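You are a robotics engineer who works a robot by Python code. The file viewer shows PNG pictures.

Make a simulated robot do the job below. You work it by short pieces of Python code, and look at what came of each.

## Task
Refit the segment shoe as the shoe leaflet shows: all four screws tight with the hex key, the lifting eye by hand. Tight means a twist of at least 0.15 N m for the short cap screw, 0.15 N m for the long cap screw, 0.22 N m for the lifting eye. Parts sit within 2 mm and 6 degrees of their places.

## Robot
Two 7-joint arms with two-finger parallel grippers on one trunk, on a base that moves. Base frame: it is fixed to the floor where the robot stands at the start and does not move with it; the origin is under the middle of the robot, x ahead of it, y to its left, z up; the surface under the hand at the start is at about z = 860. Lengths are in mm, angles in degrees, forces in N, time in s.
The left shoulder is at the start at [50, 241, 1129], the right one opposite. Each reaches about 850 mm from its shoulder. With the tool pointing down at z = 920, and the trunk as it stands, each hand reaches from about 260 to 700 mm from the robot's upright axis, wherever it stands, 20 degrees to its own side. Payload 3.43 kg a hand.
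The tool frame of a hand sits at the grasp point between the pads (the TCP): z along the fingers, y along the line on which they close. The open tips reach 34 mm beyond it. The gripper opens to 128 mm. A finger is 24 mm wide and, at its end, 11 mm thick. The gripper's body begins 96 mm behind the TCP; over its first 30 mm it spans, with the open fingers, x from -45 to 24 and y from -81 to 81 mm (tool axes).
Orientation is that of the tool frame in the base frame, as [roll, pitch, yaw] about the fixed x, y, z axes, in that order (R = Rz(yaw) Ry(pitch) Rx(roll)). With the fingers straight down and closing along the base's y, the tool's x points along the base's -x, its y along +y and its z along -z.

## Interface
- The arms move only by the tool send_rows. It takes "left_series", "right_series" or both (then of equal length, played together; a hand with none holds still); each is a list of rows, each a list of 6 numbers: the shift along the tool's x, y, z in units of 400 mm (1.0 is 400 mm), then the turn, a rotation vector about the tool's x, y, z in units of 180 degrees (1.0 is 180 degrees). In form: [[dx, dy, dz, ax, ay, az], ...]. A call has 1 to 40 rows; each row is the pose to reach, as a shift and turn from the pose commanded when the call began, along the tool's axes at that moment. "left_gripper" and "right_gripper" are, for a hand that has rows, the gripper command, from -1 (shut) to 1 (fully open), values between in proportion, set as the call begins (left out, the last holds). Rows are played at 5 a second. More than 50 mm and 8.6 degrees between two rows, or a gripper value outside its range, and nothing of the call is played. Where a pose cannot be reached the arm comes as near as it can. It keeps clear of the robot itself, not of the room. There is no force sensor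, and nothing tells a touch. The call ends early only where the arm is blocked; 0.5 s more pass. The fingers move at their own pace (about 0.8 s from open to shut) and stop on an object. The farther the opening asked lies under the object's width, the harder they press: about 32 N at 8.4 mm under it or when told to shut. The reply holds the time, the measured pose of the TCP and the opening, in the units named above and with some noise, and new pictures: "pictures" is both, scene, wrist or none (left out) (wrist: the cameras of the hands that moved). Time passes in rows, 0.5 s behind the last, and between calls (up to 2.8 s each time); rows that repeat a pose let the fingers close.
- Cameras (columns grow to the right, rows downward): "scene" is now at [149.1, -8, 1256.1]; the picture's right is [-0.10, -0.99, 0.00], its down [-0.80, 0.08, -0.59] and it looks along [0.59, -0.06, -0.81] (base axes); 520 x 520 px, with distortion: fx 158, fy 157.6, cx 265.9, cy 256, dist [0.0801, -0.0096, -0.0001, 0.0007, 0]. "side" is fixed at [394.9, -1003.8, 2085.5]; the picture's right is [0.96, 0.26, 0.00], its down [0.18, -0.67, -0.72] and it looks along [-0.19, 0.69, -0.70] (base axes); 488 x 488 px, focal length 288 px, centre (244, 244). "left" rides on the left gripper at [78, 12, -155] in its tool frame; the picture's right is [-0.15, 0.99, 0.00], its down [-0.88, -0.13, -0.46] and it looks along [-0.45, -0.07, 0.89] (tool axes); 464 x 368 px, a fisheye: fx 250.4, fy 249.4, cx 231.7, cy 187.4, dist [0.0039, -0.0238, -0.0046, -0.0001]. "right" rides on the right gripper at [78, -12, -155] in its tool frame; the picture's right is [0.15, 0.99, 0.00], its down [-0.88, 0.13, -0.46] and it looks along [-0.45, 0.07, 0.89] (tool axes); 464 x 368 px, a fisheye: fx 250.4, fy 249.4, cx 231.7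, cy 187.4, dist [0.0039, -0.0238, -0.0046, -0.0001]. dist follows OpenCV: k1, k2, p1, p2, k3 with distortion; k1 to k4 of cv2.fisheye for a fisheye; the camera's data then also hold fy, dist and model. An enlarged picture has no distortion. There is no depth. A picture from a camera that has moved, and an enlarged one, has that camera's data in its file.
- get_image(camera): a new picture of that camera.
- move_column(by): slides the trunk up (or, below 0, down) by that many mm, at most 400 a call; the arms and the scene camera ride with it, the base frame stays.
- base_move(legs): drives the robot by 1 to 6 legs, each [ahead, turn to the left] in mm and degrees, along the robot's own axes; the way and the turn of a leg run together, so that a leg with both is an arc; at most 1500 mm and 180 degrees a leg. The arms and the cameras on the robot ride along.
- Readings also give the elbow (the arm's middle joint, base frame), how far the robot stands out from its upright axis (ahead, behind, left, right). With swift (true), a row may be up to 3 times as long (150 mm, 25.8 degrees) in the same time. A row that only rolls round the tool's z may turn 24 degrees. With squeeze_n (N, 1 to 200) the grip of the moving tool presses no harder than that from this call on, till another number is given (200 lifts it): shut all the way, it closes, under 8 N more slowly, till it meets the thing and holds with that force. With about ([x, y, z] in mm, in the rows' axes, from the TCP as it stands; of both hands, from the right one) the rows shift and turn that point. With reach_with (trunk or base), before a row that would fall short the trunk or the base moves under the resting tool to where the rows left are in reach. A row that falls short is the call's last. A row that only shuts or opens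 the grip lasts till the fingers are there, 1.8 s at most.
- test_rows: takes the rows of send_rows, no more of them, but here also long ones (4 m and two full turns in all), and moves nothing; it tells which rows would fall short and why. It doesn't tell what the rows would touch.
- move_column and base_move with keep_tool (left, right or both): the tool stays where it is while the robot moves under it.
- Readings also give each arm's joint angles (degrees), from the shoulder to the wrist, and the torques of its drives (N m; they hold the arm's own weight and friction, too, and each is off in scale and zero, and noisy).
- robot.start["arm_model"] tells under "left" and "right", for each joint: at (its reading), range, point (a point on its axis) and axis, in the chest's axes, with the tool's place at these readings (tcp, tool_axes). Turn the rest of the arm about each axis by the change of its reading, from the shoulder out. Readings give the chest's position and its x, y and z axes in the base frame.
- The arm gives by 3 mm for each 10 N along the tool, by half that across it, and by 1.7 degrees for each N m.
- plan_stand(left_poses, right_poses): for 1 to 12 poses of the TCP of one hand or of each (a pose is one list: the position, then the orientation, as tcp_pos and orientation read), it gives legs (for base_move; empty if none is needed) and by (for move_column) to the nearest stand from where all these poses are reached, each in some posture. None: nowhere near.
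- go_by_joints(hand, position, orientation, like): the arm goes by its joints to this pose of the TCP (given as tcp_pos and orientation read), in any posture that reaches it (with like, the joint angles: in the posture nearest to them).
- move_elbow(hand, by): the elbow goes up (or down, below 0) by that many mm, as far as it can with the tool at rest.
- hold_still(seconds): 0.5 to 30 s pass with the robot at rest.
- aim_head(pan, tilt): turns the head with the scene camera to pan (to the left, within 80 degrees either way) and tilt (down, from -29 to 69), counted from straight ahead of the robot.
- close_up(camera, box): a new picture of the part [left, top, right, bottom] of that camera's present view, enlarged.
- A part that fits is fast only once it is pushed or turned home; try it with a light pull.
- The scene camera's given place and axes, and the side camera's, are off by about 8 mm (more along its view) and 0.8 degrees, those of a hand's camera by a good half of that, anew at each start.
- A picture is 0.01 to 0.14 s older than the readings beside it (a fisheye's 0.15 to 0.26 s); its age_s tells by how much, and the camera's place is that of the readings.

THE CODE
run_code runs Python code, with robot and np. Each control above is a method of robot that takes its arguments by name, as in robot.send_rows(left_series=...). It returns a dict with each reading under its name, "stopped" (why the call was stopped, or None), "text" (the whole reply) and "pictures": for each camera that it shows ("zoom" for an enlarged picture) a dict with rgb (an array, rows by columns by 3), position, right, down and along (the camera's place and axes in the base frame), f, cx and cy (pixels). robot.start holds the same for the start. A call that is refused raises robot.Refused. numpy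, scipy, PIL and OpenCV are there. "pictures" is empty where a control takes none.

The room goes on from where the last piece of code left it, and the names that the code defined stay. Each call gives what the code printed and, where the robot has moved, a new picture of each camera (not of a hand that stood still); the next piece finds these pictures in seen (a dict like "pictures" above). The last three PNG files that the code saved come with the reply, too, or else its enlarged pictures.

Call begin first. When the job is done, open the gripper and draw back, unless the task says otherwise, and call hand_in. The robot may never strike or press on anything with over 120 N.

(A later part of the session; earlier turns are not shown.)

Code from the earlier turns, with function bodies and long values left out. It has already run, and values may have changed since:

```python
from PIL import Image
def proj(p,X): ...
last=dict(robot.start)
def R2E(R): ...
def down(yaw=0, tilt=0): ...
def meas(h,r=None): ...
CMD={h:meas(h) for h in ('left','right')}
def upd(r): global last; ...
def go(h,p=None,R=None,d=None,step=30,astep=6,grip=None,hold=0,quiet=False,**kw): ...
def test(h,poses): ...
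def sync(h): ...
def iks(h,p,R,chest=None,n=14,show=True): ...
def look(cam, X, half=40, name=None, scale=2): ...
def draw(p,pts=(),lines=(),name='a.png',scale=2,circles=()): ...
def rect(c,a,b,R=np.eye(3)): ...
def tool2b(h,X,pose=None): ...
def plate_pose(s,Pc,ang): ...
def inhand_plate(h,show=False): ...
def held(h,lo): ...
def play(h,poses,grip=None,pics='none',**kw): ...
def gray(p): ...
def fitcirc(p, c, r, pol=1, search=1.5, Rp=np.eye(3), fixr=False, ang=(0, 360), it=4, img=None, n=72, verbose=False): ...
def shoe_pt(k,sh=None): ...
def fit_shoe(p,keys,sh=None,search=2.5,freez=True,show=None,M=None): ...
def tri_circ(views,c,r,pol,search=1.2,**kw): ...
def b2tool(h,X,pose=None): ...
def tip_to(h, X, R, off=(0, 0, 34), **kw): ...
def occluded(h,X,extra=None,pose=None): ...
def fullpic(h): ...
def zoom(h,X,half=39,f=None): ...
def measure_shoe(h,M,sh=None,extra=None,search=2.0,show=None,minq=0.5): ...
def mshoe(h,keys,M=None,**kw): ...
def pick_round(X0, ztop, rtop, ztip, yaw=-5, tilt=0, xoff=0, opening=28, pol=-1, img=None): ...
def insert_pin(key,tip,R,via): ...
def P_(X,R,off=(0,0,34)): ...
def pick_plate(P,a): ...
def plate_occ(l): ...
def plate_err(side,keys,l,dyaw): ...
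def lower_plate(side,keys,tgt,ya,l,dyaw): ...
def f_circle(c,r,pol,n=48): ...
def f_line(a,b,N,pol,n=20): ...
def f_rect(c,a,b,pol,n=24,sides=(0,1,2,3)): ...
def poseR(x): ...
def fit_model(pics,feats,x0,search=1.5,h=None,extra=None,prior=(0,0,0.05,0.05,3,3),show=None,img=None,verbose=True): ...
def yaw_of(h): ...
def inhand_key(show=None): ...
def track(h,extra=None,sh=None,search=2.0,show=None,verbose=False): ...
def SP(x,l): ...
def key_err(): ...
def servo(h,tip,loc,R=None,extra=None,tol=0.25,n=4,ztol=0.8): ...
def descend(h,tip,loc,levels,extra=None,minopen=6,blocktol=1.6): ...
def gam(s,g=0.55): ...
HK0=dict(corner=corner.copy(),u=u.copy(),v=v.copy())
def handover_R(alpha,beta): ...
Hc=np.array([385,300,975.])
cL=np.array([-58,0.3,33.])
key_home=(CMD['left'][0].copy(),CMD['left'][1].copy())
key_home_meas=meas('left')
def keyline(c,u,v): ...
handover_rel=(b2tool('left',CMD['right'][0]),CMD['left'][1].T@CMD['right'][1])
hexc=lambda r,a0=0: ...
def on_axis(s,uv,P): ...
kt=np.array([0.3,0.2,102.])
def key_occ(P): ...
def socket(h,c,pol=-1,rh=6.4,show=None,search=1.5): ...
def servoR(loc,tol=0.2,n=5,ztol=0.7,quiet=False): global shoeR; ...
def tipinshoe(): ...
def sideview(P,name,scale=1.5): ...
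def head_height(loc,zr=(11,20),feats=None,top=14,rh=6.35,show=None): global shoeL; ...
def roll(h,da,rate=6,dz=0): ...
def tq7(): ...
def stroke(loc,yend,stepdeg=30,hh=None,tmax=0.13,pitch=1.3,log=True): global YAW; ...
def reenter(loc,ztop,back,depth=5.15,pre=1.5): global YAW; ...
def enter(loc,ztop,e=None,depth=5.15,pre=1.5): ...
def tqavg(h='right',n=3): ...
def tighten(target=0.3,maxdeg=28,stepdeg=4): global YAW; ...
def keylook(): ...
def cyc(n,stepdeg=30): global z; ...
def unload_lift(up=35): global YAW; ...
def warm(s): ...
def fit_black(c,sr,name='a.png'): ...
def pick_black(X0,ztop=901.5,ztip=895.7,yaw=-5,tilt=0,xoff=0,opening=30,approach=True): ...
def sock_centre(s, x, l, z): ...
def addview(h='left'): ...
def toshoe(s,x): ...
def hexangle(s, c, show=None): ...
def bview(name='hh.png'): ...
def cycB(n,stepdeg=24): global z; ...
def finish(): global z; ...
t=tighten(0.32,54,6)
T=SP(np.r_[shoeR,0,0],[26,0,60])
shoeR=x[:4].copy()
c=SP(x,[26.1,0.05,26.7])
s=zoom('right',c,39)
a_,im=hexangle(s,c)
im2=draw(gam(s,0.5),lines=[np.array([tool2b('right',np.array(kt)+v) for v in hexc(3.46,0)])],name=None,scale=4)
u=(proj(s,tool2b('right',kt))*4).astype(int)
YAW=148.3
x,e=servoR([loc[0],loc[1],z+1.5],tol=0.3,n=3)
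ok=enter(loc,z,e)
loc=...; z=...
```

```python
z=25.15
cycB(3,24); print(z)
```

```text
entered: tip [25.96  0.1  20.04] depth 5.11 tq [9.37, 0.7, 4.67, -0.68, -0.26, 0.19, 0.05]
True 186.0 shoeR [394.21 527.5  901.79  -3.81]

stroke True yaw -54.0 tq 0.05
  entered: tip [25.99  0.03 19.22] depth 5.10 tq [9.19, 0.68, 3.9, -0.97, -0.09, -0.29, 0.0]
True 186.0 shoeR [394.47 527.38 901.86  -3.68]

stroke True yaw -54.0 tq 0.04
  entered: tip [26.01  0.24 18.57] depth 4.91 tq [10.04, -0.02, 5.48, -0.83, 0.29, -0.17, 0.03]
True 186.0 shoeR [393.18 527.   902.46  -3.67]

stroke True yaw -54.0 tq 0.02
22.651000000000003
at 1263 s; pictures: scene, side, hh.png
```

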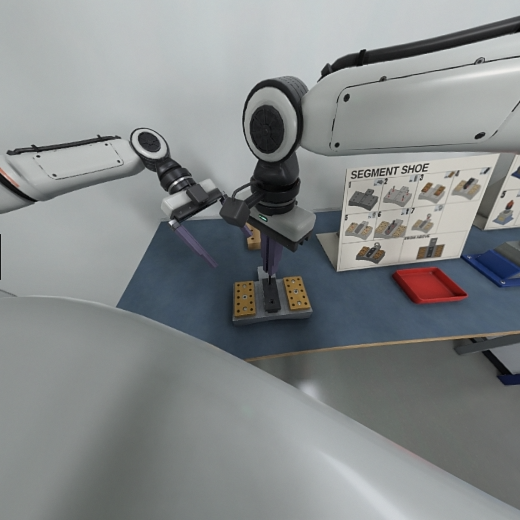

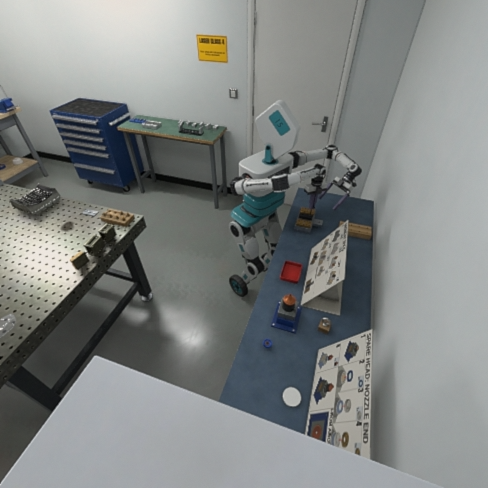

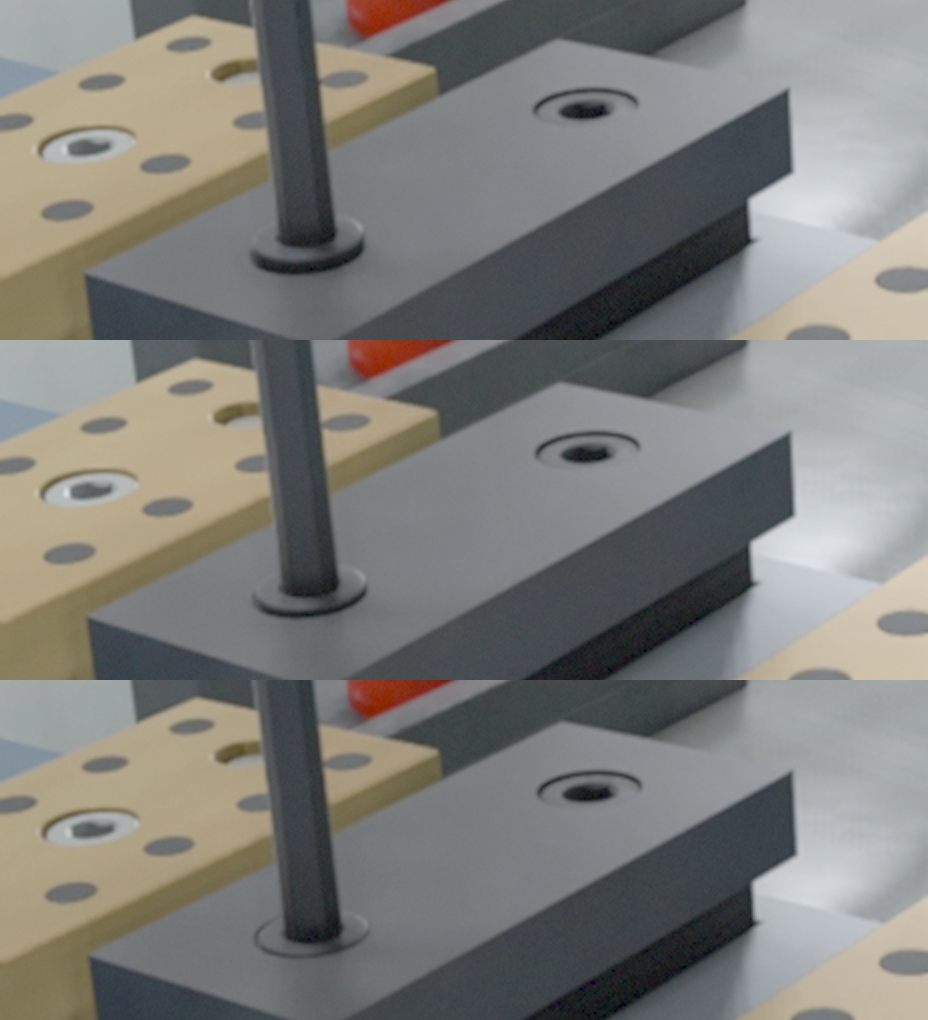

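```python
finish()
if tq7()>0.11 and YAW>10:
    t=tighten(0.32,60,6)
    if t>=0.29: unload_lift(30)
bview()
```

```text
entered: tip [26.1   0.31 17.52] depth 5.13 tq [9.79, 0.55, 4.81, -0.99, 0.01, 0.05, 0.03]
True 186.0
   yaw 171 j7 -110 tq 0.03 open 5.1   yaw 156 j7 -95 tq 0.04 open 5.1   yaw 141 j7 -80 tq 0.05 open 5.1   yaw 126 j7 -65 tq 0.07 open 5.1   yaw 111 j7 -50 tq 0.05 open 5.1   yaw 96 j7 -36 tq 0.06 open 5.1   yaw 81 j7 -21 tq 0.05 open 5.1   yaw 66 j7 -6 tq 0.04 open 5.1
  entered: tip [26.13  0.23 17.16] depth 5.07 tq [10.1, 0.52, 5.23, -0.85, -0.14, 0.1, 0.0]
True 186.0
   yaw 177 j7 -116 tq 0.06 open 5.1   yaw 168 j7 -107 tq 0.02 open 5.1   yaw 159 j7 -98 tq 0.03 open 5.1   yaw 150 j7 -89 tq 0.01 open 5.1   yaw 141 j7 -80 tq 0.03 open 5.1   yaw 132 j7 -72 tq 0.06 open 5.1   yaw 123 j7 -62 tq 0.04 open 5.1   yaw 114 j7 -53 tq 0.00 open 5.1   yaw 105 j7 -44 tq 0.04 open 5.1   yaw 96 j7 -35 tq 0.05 open 5.1   yaw 87 j7 -26 tq 0.03 open 5.1   yaw 78 j7 -18 tq 0.01 open 5.1   yaw 69 j7 -9 tq 0.05 open 5.1   yaw 60 j7 0 tq 0.03 open 5.1   yaw 51 j7 8 tq 0.09 open 5.1   yaw 42 j7 17 tq 0.12 open 5.1   yaw 33 j7 27 tq 0.16 open 5.1 <- resistance
False 33.0
   yaw 27 j7 32.1 tq 0.17 (first 0.18) open 5.1 tip [26.44  0.04 16.79] shoe [393.78 527.51 900.77  -4.15]
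   yaw 21 j7 37.9 tq 0.19 (first 0.22) open 5.1 tip [26.44 -0.02 16.63] shoe [393.9  527.59 900.75  -4.06]
   yaw 15 j7 43.8 tq 0.23 (first 0.24) open 5.5 tip [26.47  0.01 16.62] shoe [393.78 527.84 900.95  -4.45]
   yaw 9 j7 50.0 tq 0.26 (first 0.30) open 5.5 tip [26.48  0.09 16.62] shoe [393.76 527.61 900.96  -4.14]
   yaw 3 j7 55.7 tq 0.26 (first 0.27) open 5.5 tip [26.51 -0.18 16.76] shoe [393.86 527.92 900.67  -4.11]
   yaw -3 j7 61.6 tq 0.31 (first 0.35) open 5.5 tip [26.5  -0.38 16.66] shoe [393.92 528.17 900.74  -4.15]
   yaw -9 j7 67.2 tq 0.34 (first 0.36) open 5.5 tip [26.37 -0.48 16.84] shoe [394.15 528.41 900.49  -4.52]
-6.0 -0.0033333333333333335
right t 1312.0 pos [ 420.2  525.6 1027.8] ori [179.7   0.  173.9] open 5.5 | meas-cmd [-0.32  0.01 -0.74] [ 0.3  -0.03 -0.1 ] 
   q [108.8  -4.6 -88.8  86.1 108.8 -90.6  64.7] tq [10.63  1.5   5.98 -2.22 -0.01 -0.04 -0.04] stopped None
(array([26.53, -0.07, 24.81]), array([393.86, 527.57, 901.63,  -3.87,  -0.25,  -0.19])) [10.63, 1.5, 5.98, -2.22, -0.01, -0.04, -0.04]
right t 1313.0 pos [ 422.   526.2 1057.6] ori [179.7   0.1 173.9] open 5.5 | meas-cmd [ 1.48  0.61 -0.94] [ 0.29 -0.13 -0.1 ] 
   q [111.8  -5.  -86.8  83.5 111.5 -93.3  63.4] tq [10.6   1.88  5.7  -2.66  0.07 -0.06 -0.05] stopped None
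at 1313 s; pictures: scene, right, side, hh.png
```

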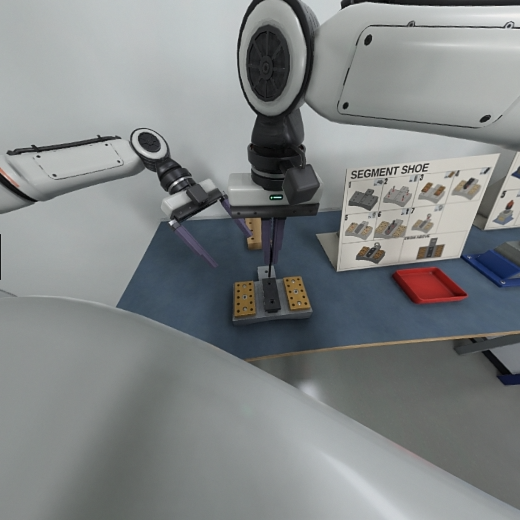

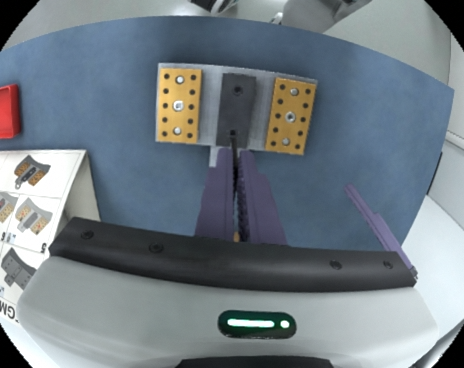

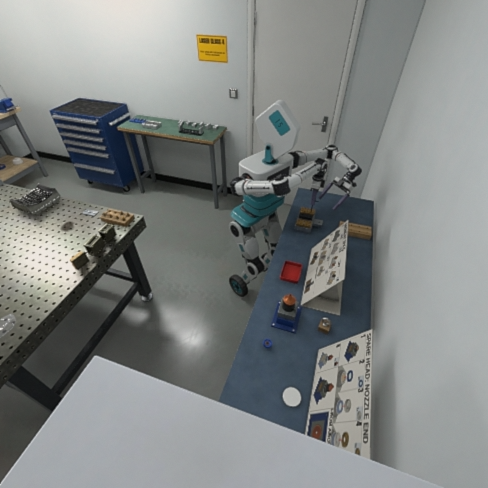

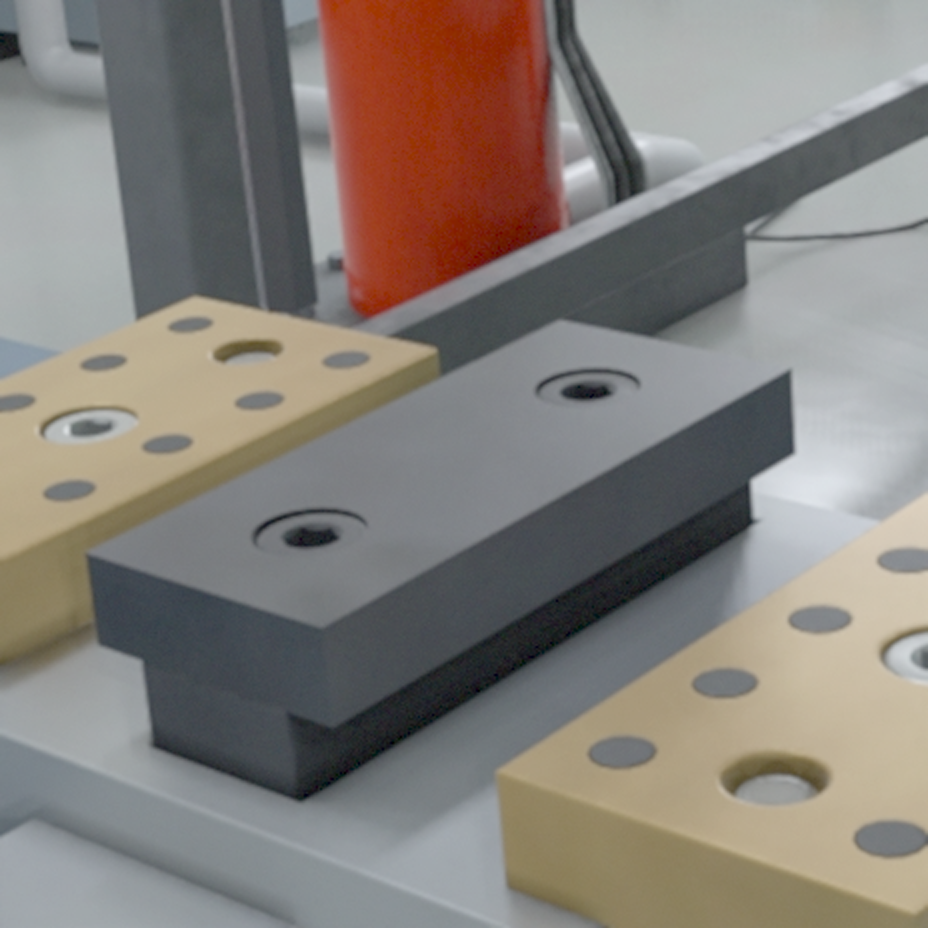

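```python
print(handover_rel); print(key_home); print(key_home_meas); print(HK0, Hc, cL)
RL,RR,dd=handover_R(60,45); print(R2E(RL),R2E(RR),dd)
pL=np.array(Hc)-RL@np.array(cL); pR=np.array(Hc)-RR@np.array([0,0,10.]); print(pL,pR)
iks('right',pR,RR); iks('left',pL,RL)
print(last['right_joint angles'],last['left_joint angles'])
```

```text
(array([-68. ,  -1.5,  30.8]), array([[ 0.,  0.,  1.],
       [-1.,  0.,  0.],
       [ 0., -1., -0.]]))
(array([608.26, 769.86, 892.  ]), array([[-0.29,  0.96,  0.  ],
       [ 0.96,  0.29,  0.  ],
       [ 0.  ,  0.  , -1.  ]]))
(array([607.3, 769. , 894.2]), array([[-0.29,  0.96, -0.  ],
       [ 0.96,  0.29, -0.  ],
       [-0.  , -0.  , -1.  ]]))
{'corner': array([624.36, 714.14, 863.5 ]), 'u': array([-0.29,  0.96,  0.  ]), 'v': array([0.96, 0.29, 0.  ])} [385. 300. 975.] [-58.    0.3  33. ]
[180.  45.  60.] [135.   0. 150.] [ 0.35  0.61 -0.71]
[416.91 355.88 957.32] [381.46 293.88 982.07]
36 [  62.   51.  -54.  105.  -72.   75. -136.] elbow [  13.  101. 1066.]
33 [  72.   55.  -68.  105.  -65.   68. -139.] elbow [   7.   92. 1101.]
14 [  42.   31.  -20.  105.   88. -101.   48.] elbow [ 61. 165. 965.]
10 [  41.   27.  -16.  105.   85. -105.   47.] elbow [ 70. 177. 955.]
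6 [ 123.   48. -135.  105.  -25.   45. -166.] elbow [  21.  109. 1260.]
4 [ -62.  129.   52.  105.  -31.   47. -161.] elbow [  16.  102. 1241.]
0 [-46. 144.  26. 105.   2.  42. 172.] elbow [  50.  144. 1319.]
34 [ 50.  21. -45. 105.  76. -81. -25.] elbow [490. 763. 978.]
28 [ 46.  17. -39. 105.  72. -87. -26.] elbow [471. 748. 957.]
16 [  53.   23.  -48.  105. -102.   78.  156.] elbow [498. 769. 988.]
15 [  38.    5.  -26.  105.   61. -100.  -32.] elbow [420. 708. 922.]
14 [ 72.  33. -73. 105. -87.  58. 158.] elbow [ 538.  795. 1076.]
0 [ 129.   12. -147.  105.   31.   23.   75.] elbow [ 476.  716. 1332.]
[111.8, -5.0, -86.8, 83.5, 111.5, -93.3, 63.4] [88.7, 74.2, -85.1, 103.2, 133.8, -81.1, -75.5]
at 1313 s; pictures: none, as the robot has not moved
```

```python
pR=pL+RL@handover_rel[0]; print(pR)
test('right',[(np.array([395,340,1060.]),down(-20)),(pR+[0,0,50],RR),(pR,RR)])
go('right',[395,340,1060],down(-20),step=25,astep=6,quiet=True); held('right',3)
go('right',pR+[0,0,45],RR,step=15,astep=6,quiet=True); held('right',3)
go('right',pR,RR,step=15,hold=2); held('right',3)
preL=pL-45*RL[:,2]
test('left',[(np.array([480,470,1030.]),RL),(preL,RL),(pL,RL)])
go('left',[480,470,1030],RL,step=25,astep=6,grip=30,quiet=True)
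go('left',preL,RL,step=15,hold=3)
s=zoom('left',tool2b('right',[0,0,66]),60)
draw(gam(s,0.6),lines=[np.array([tool2b('right',[-33,0,10]),tool2b('right',[0,0,10]),tool2b('right',kt)])],name='a.png',scale=2)
```

```text
[380.68 296.12 983.63]
every row is in reach
right t 1318.2 pos [380.9 295.1 983.6] ori [135.1  -0.4 149.8] open 5.5 | meas-cmd [ 0.22 -1.02 -0.03] [ 0.11  0.4  -0.2 ] 
   q [ 80.7  56.1 -79.4 105.2 119.3 -62.9  39.2] tq [10.49  0.7   7.04  0.34  0.45  0.56  0.07] stopped None
every row is in reach
left t 1322.3 pos [432.8 381.5 989. ] ori [180.   45.1  60.1] open 29.5 | meas-cmd [-0.02 -1.93 -0.14] [-0.09  0.05  0.1 ] 
   q [ 91.   40.1 -91.1 107.4 109.9 -47.7 -27.8] tq [13.93  1.13  6.58  0.05  0.41  0.68 -0.11] stopped None
at 1322 s; pictures: scene, right, left, side, a.png
```

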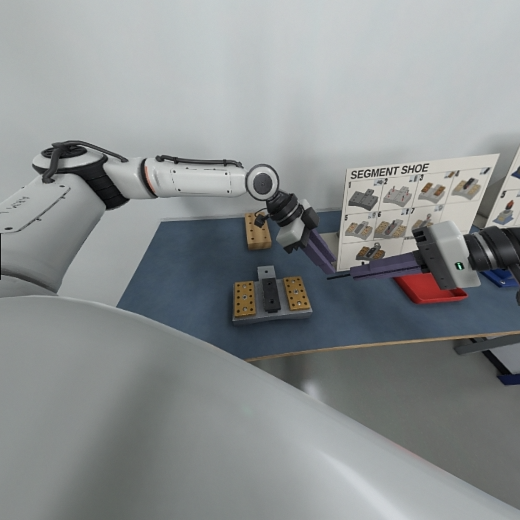

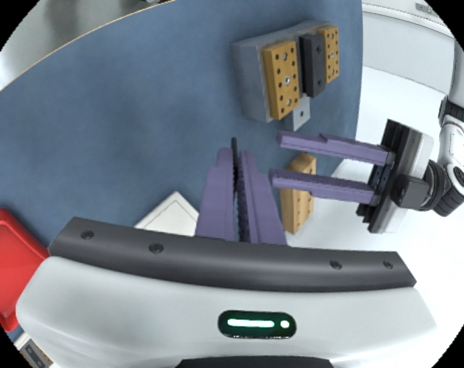

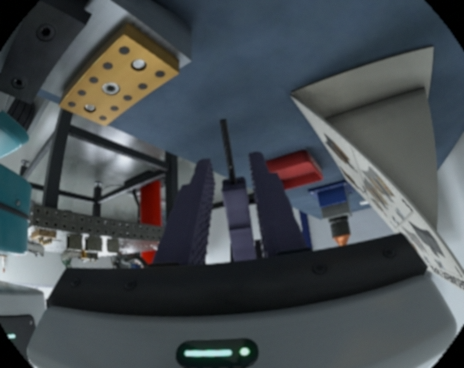

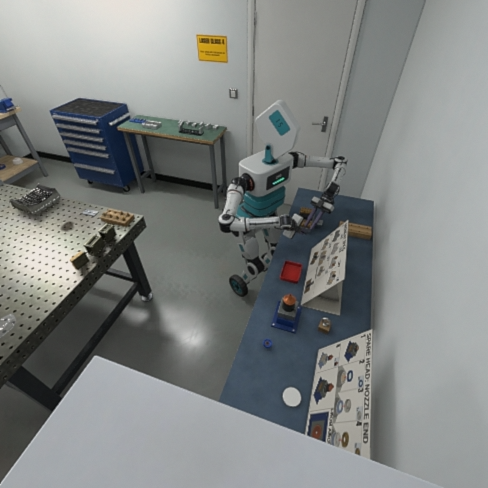

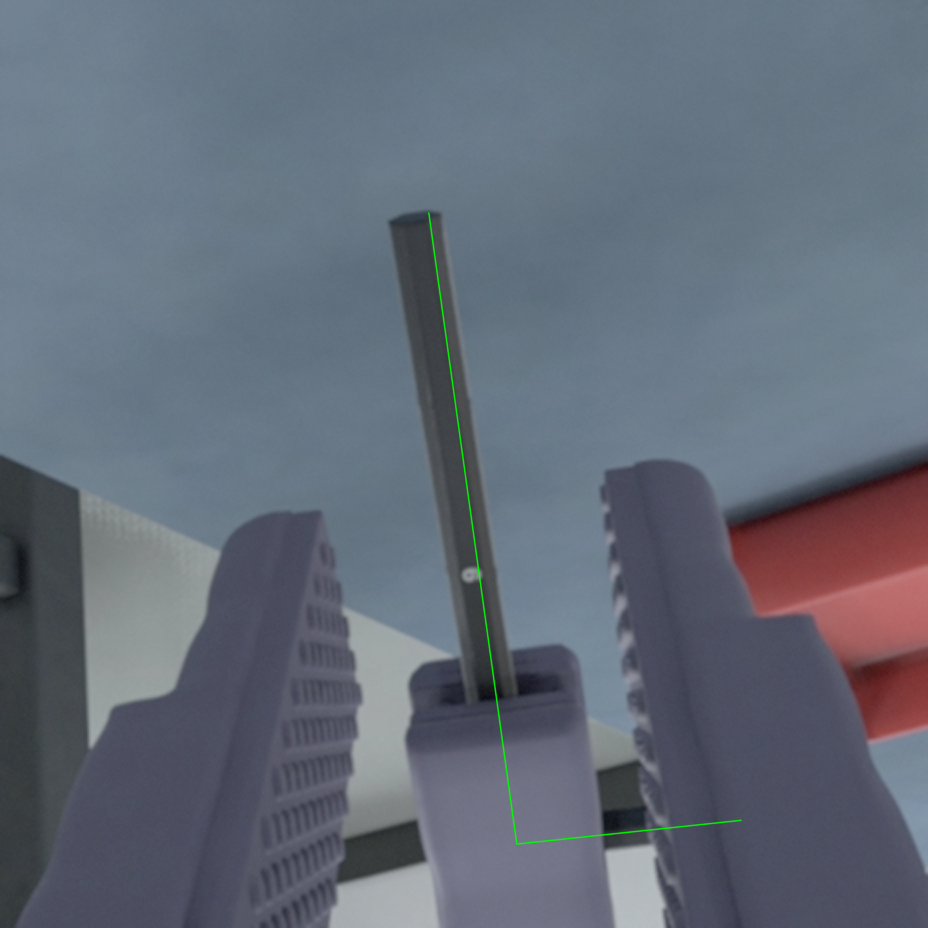

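```python
pL2=pL-3.0*RL[:,1]
go('left',pL2-15*RL[:,2],RL,step=8,hold=1,quiet=True)
go('left',pL2,RL,step=4,hold=3)
s=zoom('left',tool2b('left',[0,0,33]),50)
draw(gam(s,0.6),lines=[np.array([tool2b('left',[-58,0.3,33]),tool2b('left',[34,0.3,33])])],name='a.png',scale=1.5)
s2=zoom('right',tool2b('right',[0,0,68]),45)
draw(gam(s2,0.6),lines=[np.array([tool2b('right',[0,0,10]),tool2b('right',kt)])]+[np.array([tool2b('left',[-12,y,36]),tool2b('left',[12,y,36])]) for y in (-15,15)],name='b.png',scale=1.5)
```

```text
left t 1324.9 pos [414.5 357.1 958.6] ori [180.   45.1  60.1] open 29.5 | meas-cmd [ 0.18 -0.28  1.28] [-0.09  0.05  0.1 ] 
   q [ 88.3  34.9 -93.4 105.7 104.5 -43.5 -24.4] tq [13.96  1.12  6.56  0.27  0.37  0.69 -0.09] stopped None
at 1325 s; pictures: scene, left, side, a.png, b.png
```

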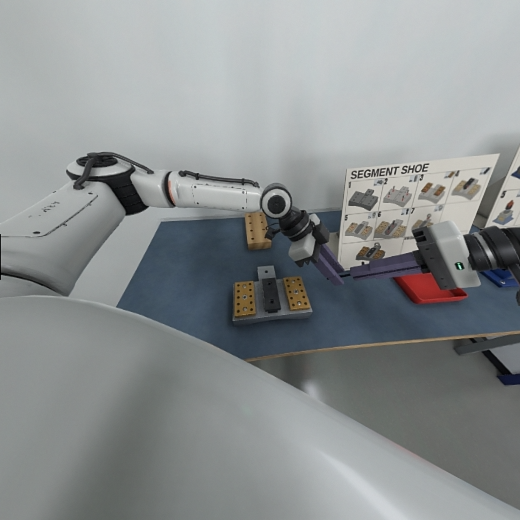

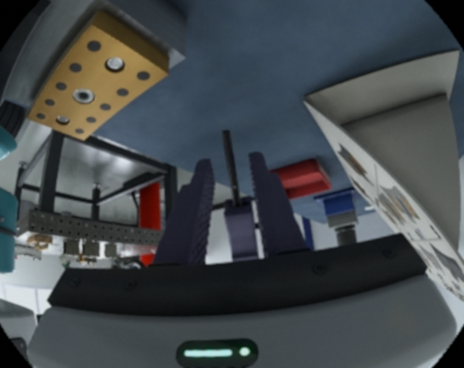

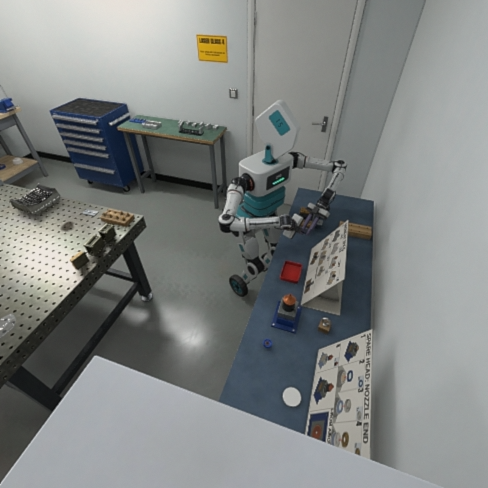

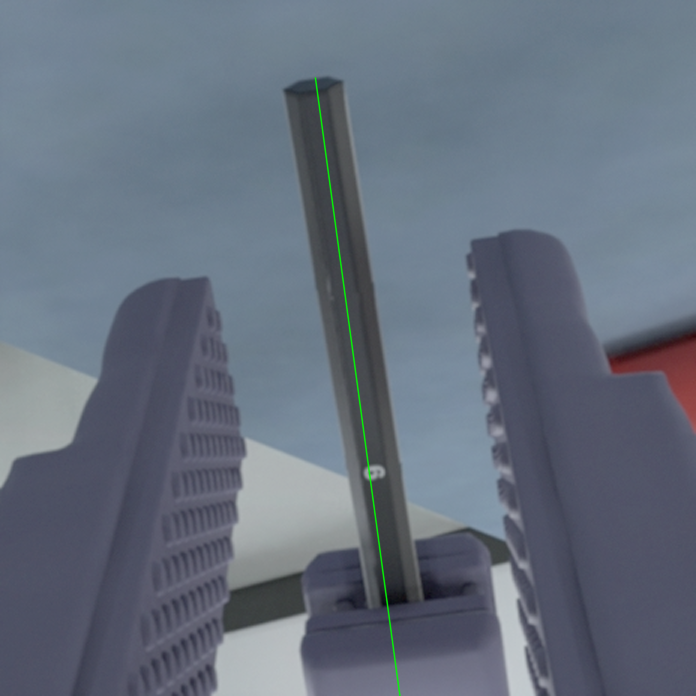

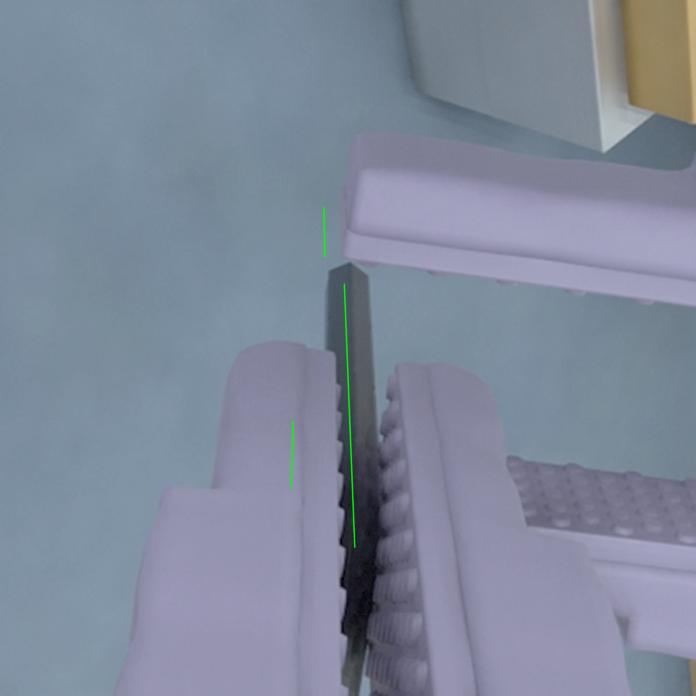

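```python
go('left',d=1.5*RL[:,2],step=1,hold=1,quiet=True)
go('left',grip=0,hold=5); held('left',3)
go('right',grip=30,hold=4)
go('right',d=-55*RR[:,2],step=8,hold=1); held('left',3)
s=zoom('left',tool2b('left',[-12,0,33]),60)
draw(gam(s,0.6),lines=[np.array([tool2b('left',p) for p in keyline(np.array([-58,0.3,32]),np.array([1.,0,0]),np.array([0,1.,0]))])],name='a.png',scale=1.5)
```

```text
left t 1327.6 pos [414.7 354.7 957.4] ori [-179.9   45.1   60.3] open 5.8 | meas-cmd [ 0.91 -1.76  1.14] [-0.05  0.11  0.23] 
   q [ 88.4  34.8 -93.5 105.8 104.2 -43.4 -23.8] tq [13.67  0.13  6.47  1.13  0.72  0.46 -0.3 ] stopped None
right t 1329.2 pos [380.9 295.2 983.7] ori [135.   -0.5 149.8] open 30.4 | meas-cmd [ 0.22 -0.92  0.07] [ 0.25  0.43 -0.2 ] 
   q [ 81.   56.  -79.2 105.1 119.5 -63.2  39.4] tq [10.42  0.41  7.06  0.1   0.52  0.52  0.01] stopped None
right t 1331.0 pos [ 361.7  264.1 1022.8] ori [135.   -0.5 149.8] open 30.4 | meas-cmd [0.46 1.66 0.28] [ 0.25  0.43 -0.2 ] 
   q [ 83.7  60.  -75.5 103.  124.  -70.7  37.2] tq [10.52  0.17  6.94 -0.07  0.59  0.47  0.03] stopped None
at 1331 s; pictures: scene, right, left, side, a.png
```

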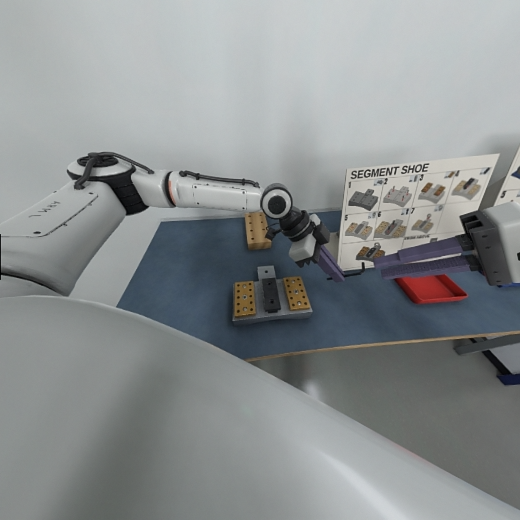

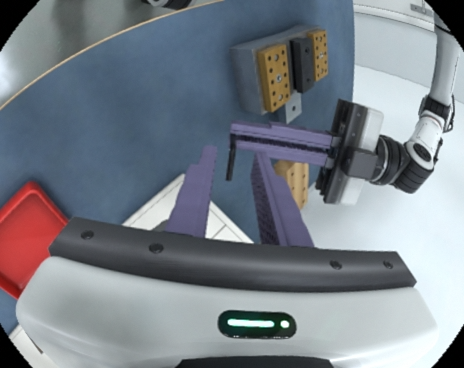

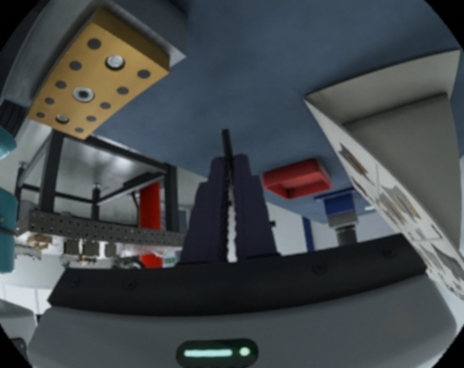

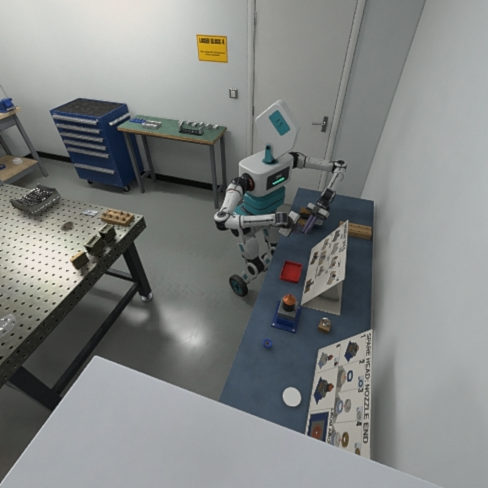

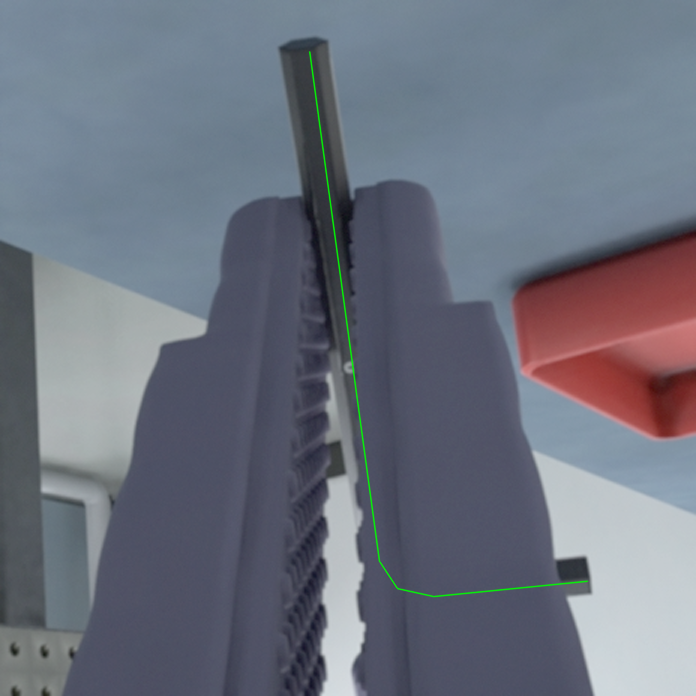

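```python
go('left',d=[25,60,70],step=15,quiet=True); held('left',3)
test('left',[(np.array([520,600,1030.]),down(0,15)),(np.array([608,770,990.]),key_home[1]),key_home])
go('left',[520,600,1030],down(0,15),step=22,astep=6,quiet=True); held('left',3)
go('left',[608,770,990],key_home[1],step=22,astep=6,quiet=True); held('left',3)
go('left',key_home[0]+[0,0,14],key_home[1],step=15,hold=2); held('left',3)
s=zoom('left',tool2b('left',[-12,0,33]),60)
draw(gam(s,0.6),lines=[np.array([tool2b('left',p) for p in keyline(np.array([-58,0.3,32]),np.array([1.,0,0]),np.array([0,1.,0]))]),np.array(keyline(HK0['corner'],HK0['u'],HK0['v']))],name='a.png',scale=1.5)
go('right',[345,300,1075],down(-30),step=15,astep=6)
```

```text
every row is in reach
left t 1342.4 pos [608.1 771.5 910.2] ori [-179.8    0.1  106.6] open 5.8 | meas-cmd [-0.16  1.64  4.2 ] [-0.15  0.16 -0.02] 
   q [ 111.2   81.5 -114.7  112.3   91.6  -85.5  -10.9] tq [ 9.12 -1.76  6.02 -0.06  0.09 -0.19 -0.08] stopped None
right t 1344.5 pos [ 346.3  302.4 1076.4] ori [179.9  -0.1 149.8] open 30.4 | meas-cmd [1.3 2.4 1.4] [ 0.14  0.04 -0.2 ] 
   q [ 110.9   34.   -86.8  102.9  110.7 -100.3   69. ] tq [10.65 -0.82  6.2  -2.07 -0.01  0.05 -0.06] stopped None
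at 1344 s; pictures: scene, right, left, side, a.png
```

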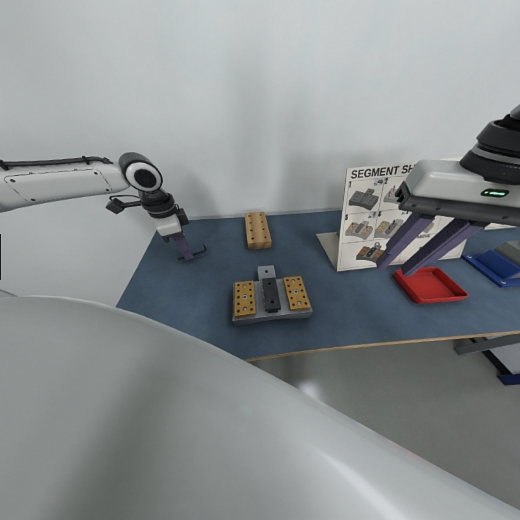

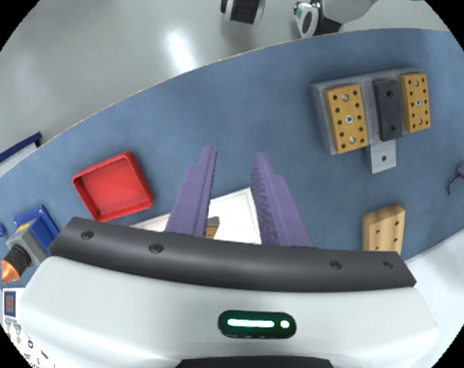

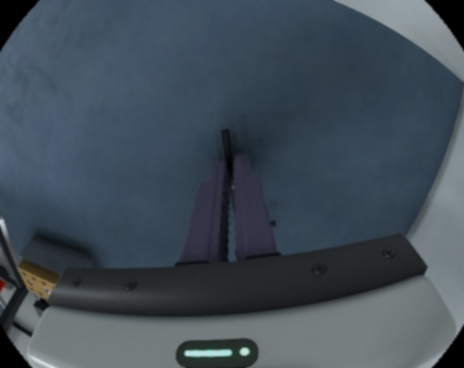

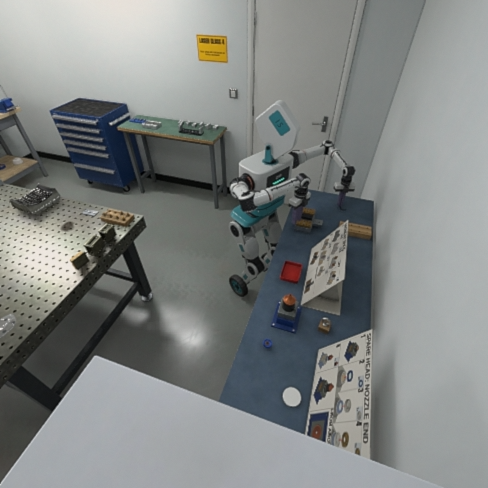

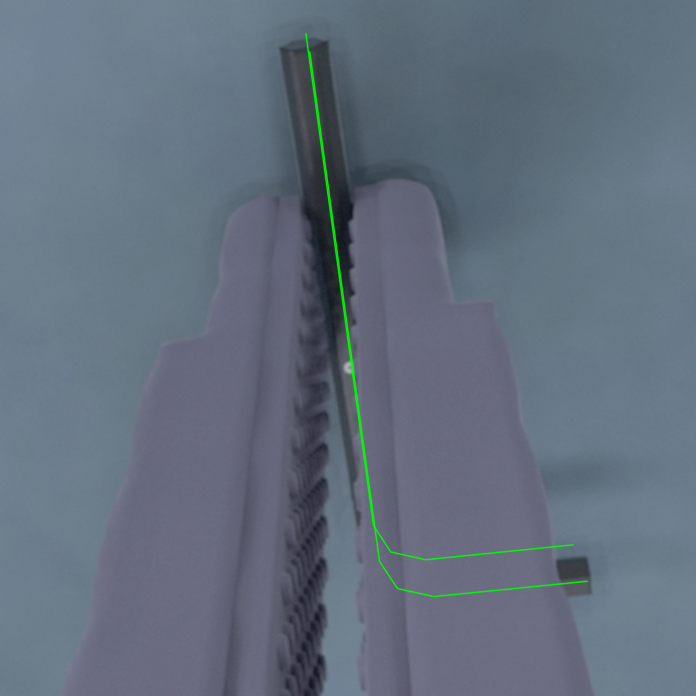

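```python
go('left',d=[0,0,-9],step=3,hold=2)
for k in range(6):
    zm=meas('left')[0][2]
    if zm<895.8: break
    tq0=np.array(last['left_joint torques'])
    go('left',d=[0,0,-min(2.0,zm-895.0)],step=1,hold=2)
    if np.abs(np.array(last['left_joint torques'])-tq0)[[0,1,2]].max()>1.8: print('touch'); break
s=zoom('left',tool2b('left',[-12,0,33]),60); draw(gam(s,0.6),name='b.png',scale=1.2)
go('left',grip=24,hold=4,quiet=True)
go('left',d=[0,0,40],step=6,hold=2)
s=zoom('left',HK0['corner']+45*HK0['u'],70)
draw(gam(s,0.6),lines=[np.array(keyline(HK0['corner'],HK0['u'],HK0['v']))],name='a.png',scale=1.5)
```

```text
left t 1345.5 pos [607.5 768.9 900. ] ori [-179.8    0.1  106.6] open 5.8 | meas-cmd [-0.76 -0.96  3.  ] [-0.15  0.16 -0.02] 
   q [ 109.9   81.3 -115.2  112.5   90.8  -83.8  -10.5] tq [ 8.91 -1.6   5.94 -0.21  0.13 -0.13 -0.16] stopped None
left t 1346.4 pos [609.4 769.8 897.2] ori [-179.8    0.   106.6] open 5.8 | meas-cmd [ 1.14 -0.06  2.2 ] [-0.06  0.19 -0.02] 
   q [ 109.5   81.2 -115.3  112.1   90.7  -83.4  -10.7] tq [ 9.08 -1.84  5.92  0.16  0.01 -0.06 -0.07] stopped None
left t 1347.3 pos [608.  769.5 893.8] ori [-179.8    0.   106.6] open 5.8 | meas-cmd [-0.26 -0.36  0.8 ] [-0.06  0.19 -0.02] 
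   q [ 109.3   81.2 -115.4  112.1   90.5  -83.2  -10.7] tq [ 8.52 -2.36  5.84 -0.2   0.09 -0.06 -0.1 ] stopped None
left t 1350.8 pos [606.6 769.6 933.3] ori [-179.8    0.1  106.6] open 24.0 | meas-cmd [-1.66 -0.26  0.3 ] [-0.15  0.16 -0.02] 
   q [ 112.5   81.5 -111.4  112.2   93.5  -89.6  -10.8] tq [ 8.14 -2.71  5.78 -0.53  0.07 -0.04 -0.1 ] stopped None
at 1351 s; pictures: scene, left, side, b.png, a.png
```

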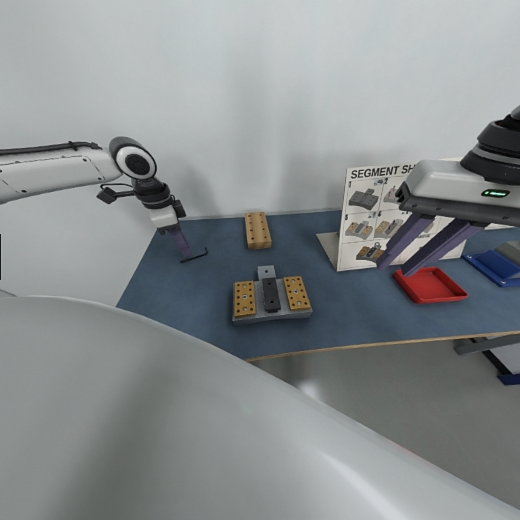

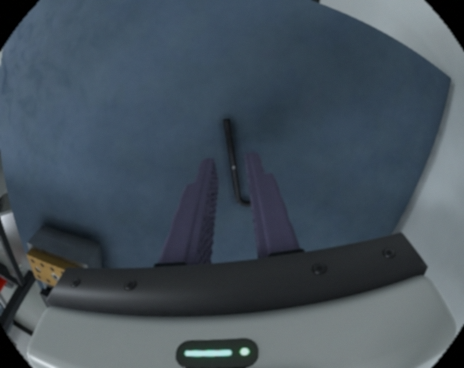

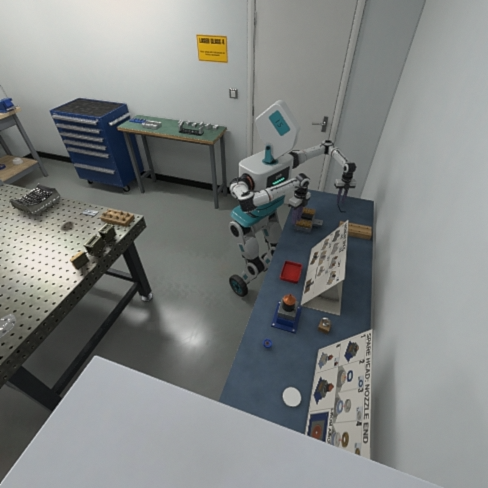

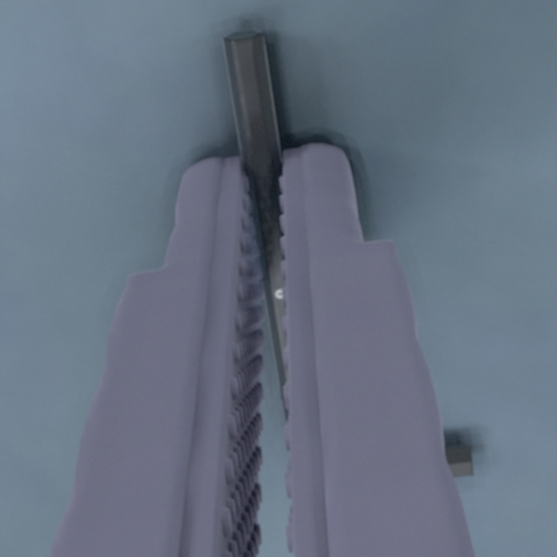

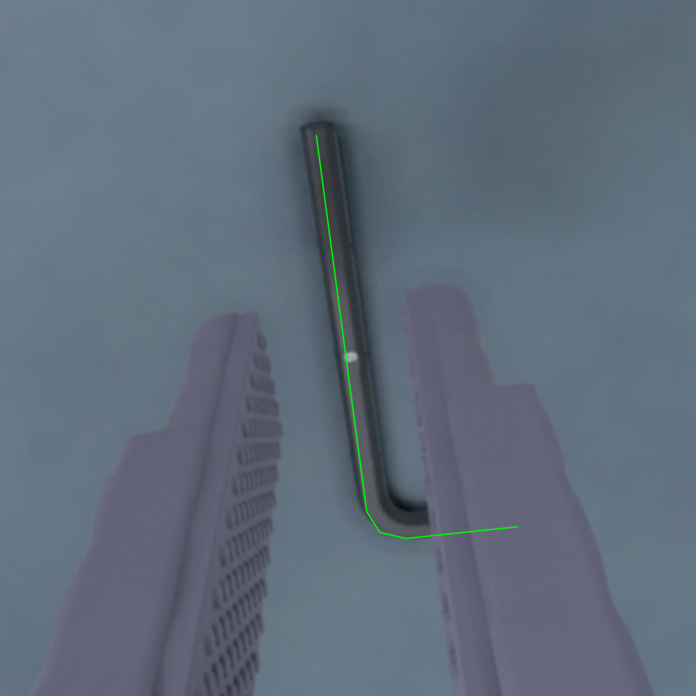

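```python
go('left',d=[0,0,90],step=25,quiet=True,grip=40)
go('left',[430,610,1090],down(-40),step=25,astep=6)
go('right',[270,320,1090],down(-25),step=25,astep=6,grip=40)
for k,v in last.items():
    if k not in ('text','pictures'): print(k,v)
```

```text
left t 1354.5 pos [ 430.4  609.4 1092.3] ori [179.7  -0.1 139.9] open 39.7 | meas-cmd [ 0.4 -0.6  2.3] [ 0.29 -0.12 -0.1 ] 
   q [ 134.9   47.9 -103.2  123.   125.9  -92.2   64.5] tq [ 9.1  -1.18  4.55 -2.69  0.07  0.02 -0.15] stopped None
right t 1355.8 pos [ 271.1  320.8 1090.7] ori [179.9  -0.2 155. ] open 40.2 | meas-cmd [1.1 0.8 0.7] [ 0.18  0.14 -0.  ] 
   q [ 114.8   42.1  -82.8  117.7  118.1 -101.6   72.4] tq [ 8.8  -2.2   5.02 -3.21  0.03 -0.04 -0.01] stopped None
stopped None
t 1355.8
left_tcp_pos [430.6, 609.6, 1092.2]
left_orientation [179.9, -0.2, 140.3]
left_opening 39.7
left_joint angles [134.9, 48.0, -103.3, 123.0, 125.9, -92.2, 64.9]
left_joint torques [9.76, -1.67, 4.51, -2.64, 0.09, -0.1, -0.08]
left_elbow [490.7, 903.5, 1307.6]
right_tcp_pos [271.1, 320.8, 1090.7]
right_orientation [179.9, -0.2, 155.0]
right_opening 40.2
right_joint angles [114.8, 42.1, -82.8, 117.7, 118.1, -101.6, 72.4]
right_joint torques [8.8, -2.2, 5.02, -3.21, 0.03, -0.04, -0.01]
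right_elbow [65.3, 117.4, 1258.8]
right joints allow a turn about the tool's z of [130.0, -250.0]
trunk travel left (down, up) [-325.0, 76.0]
robot x, y, heading [67.9, 631.3, -32.4]
stands out [385.0, 280.0, 523.0, 496.0]
chest position [66.5, 627.1, 1153.5]
chest axes [[0.844, -0.5363, 0.0], [0.5363, 0.844, 0.0], [0.0, 0.0, 1.0]]
head pan, tilt [22.0, 47.9]
at 1356 s; pictures: scene, right, left, side
```

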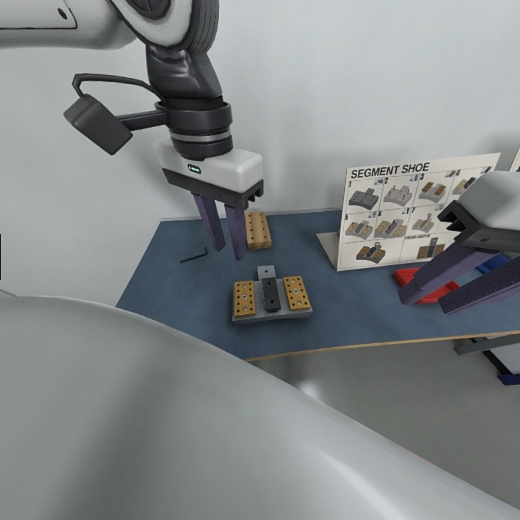

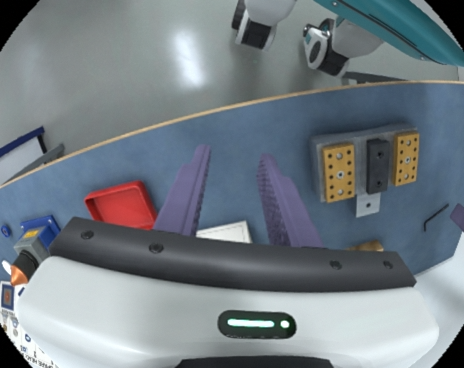

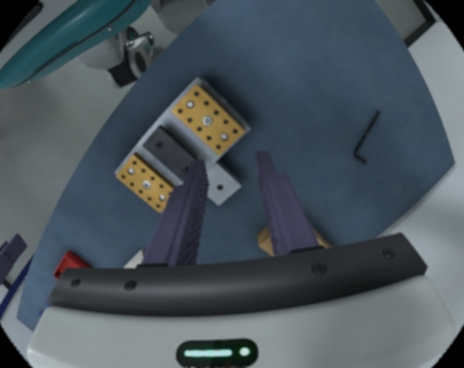

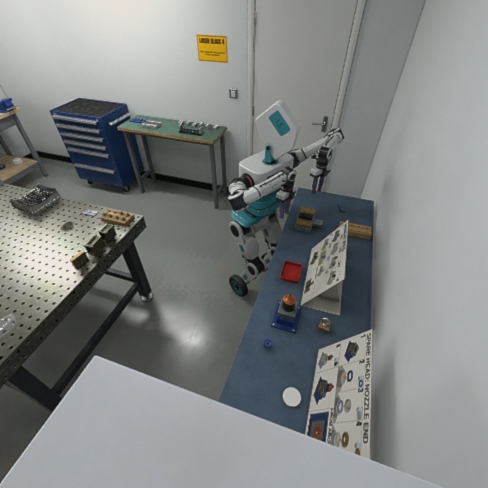

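```python
r=upd(robot.base_move(legs=[[-200,0],[0,-60.0]])); print(r['stopped'],r['robot x, y, heading'])
x0,y0,h0=r['robot x, y, heading']
if r['stopped'] is None:
    r=upd(robot.base_move(legs=[[float(y0/abs(np.sin(np.radians(h0)))),0]])); print(r['stopped'],r['robot x, y, heading'])
sync('left');sync('right')
```

```text
None [-103.8, 734.4, -92.1]
None [-130.4, -20.1, -91.9]
at 1364 s; pictures: scene, right, left, side
```

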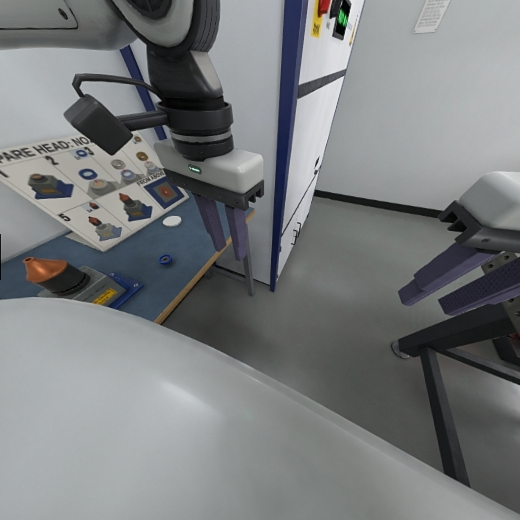

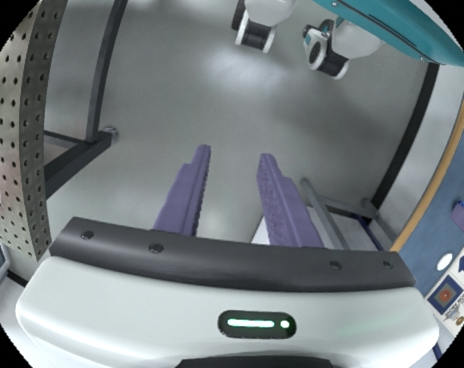

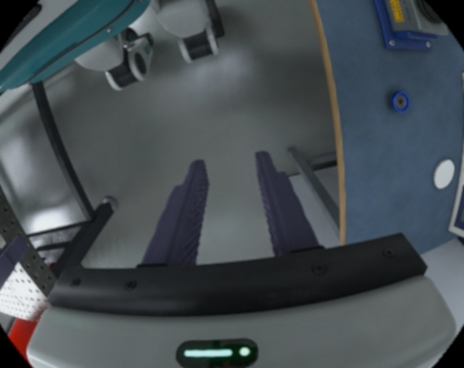

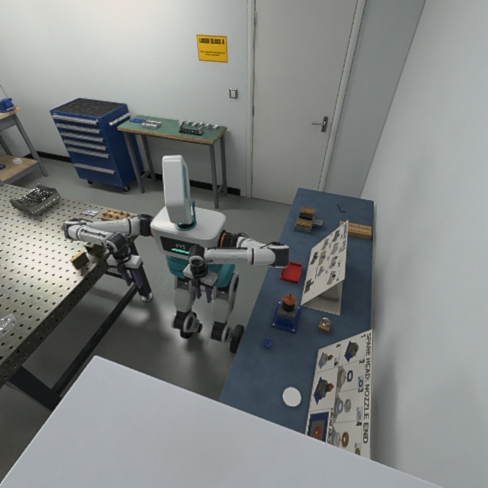

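```python
go('right',d=[0,0,30],step=15,quiet=True)
r=upd(robot.base_move(legs=[[0,91.9],[145,0]])); print(r['stopped'],r['robot x, y, heading'])
sync('left');sync('right')
r=upd(robot.aim_head(pan=-18,tilt=40)); print(CMD['right'][0],CMD['left'][0],last['stands out'])
p=look('scene',[583,-227,915],22,'a.png',1.5)
```

```text
None [16.4, -22.7, -0.7]
[ 351.1 -175.3 1120.4] [ 333.9  153.4 1091.5] [387.0, 280.0, 523.0, 491.0]
at 1372 s; pictures: scene, right, left, side, a.png
```

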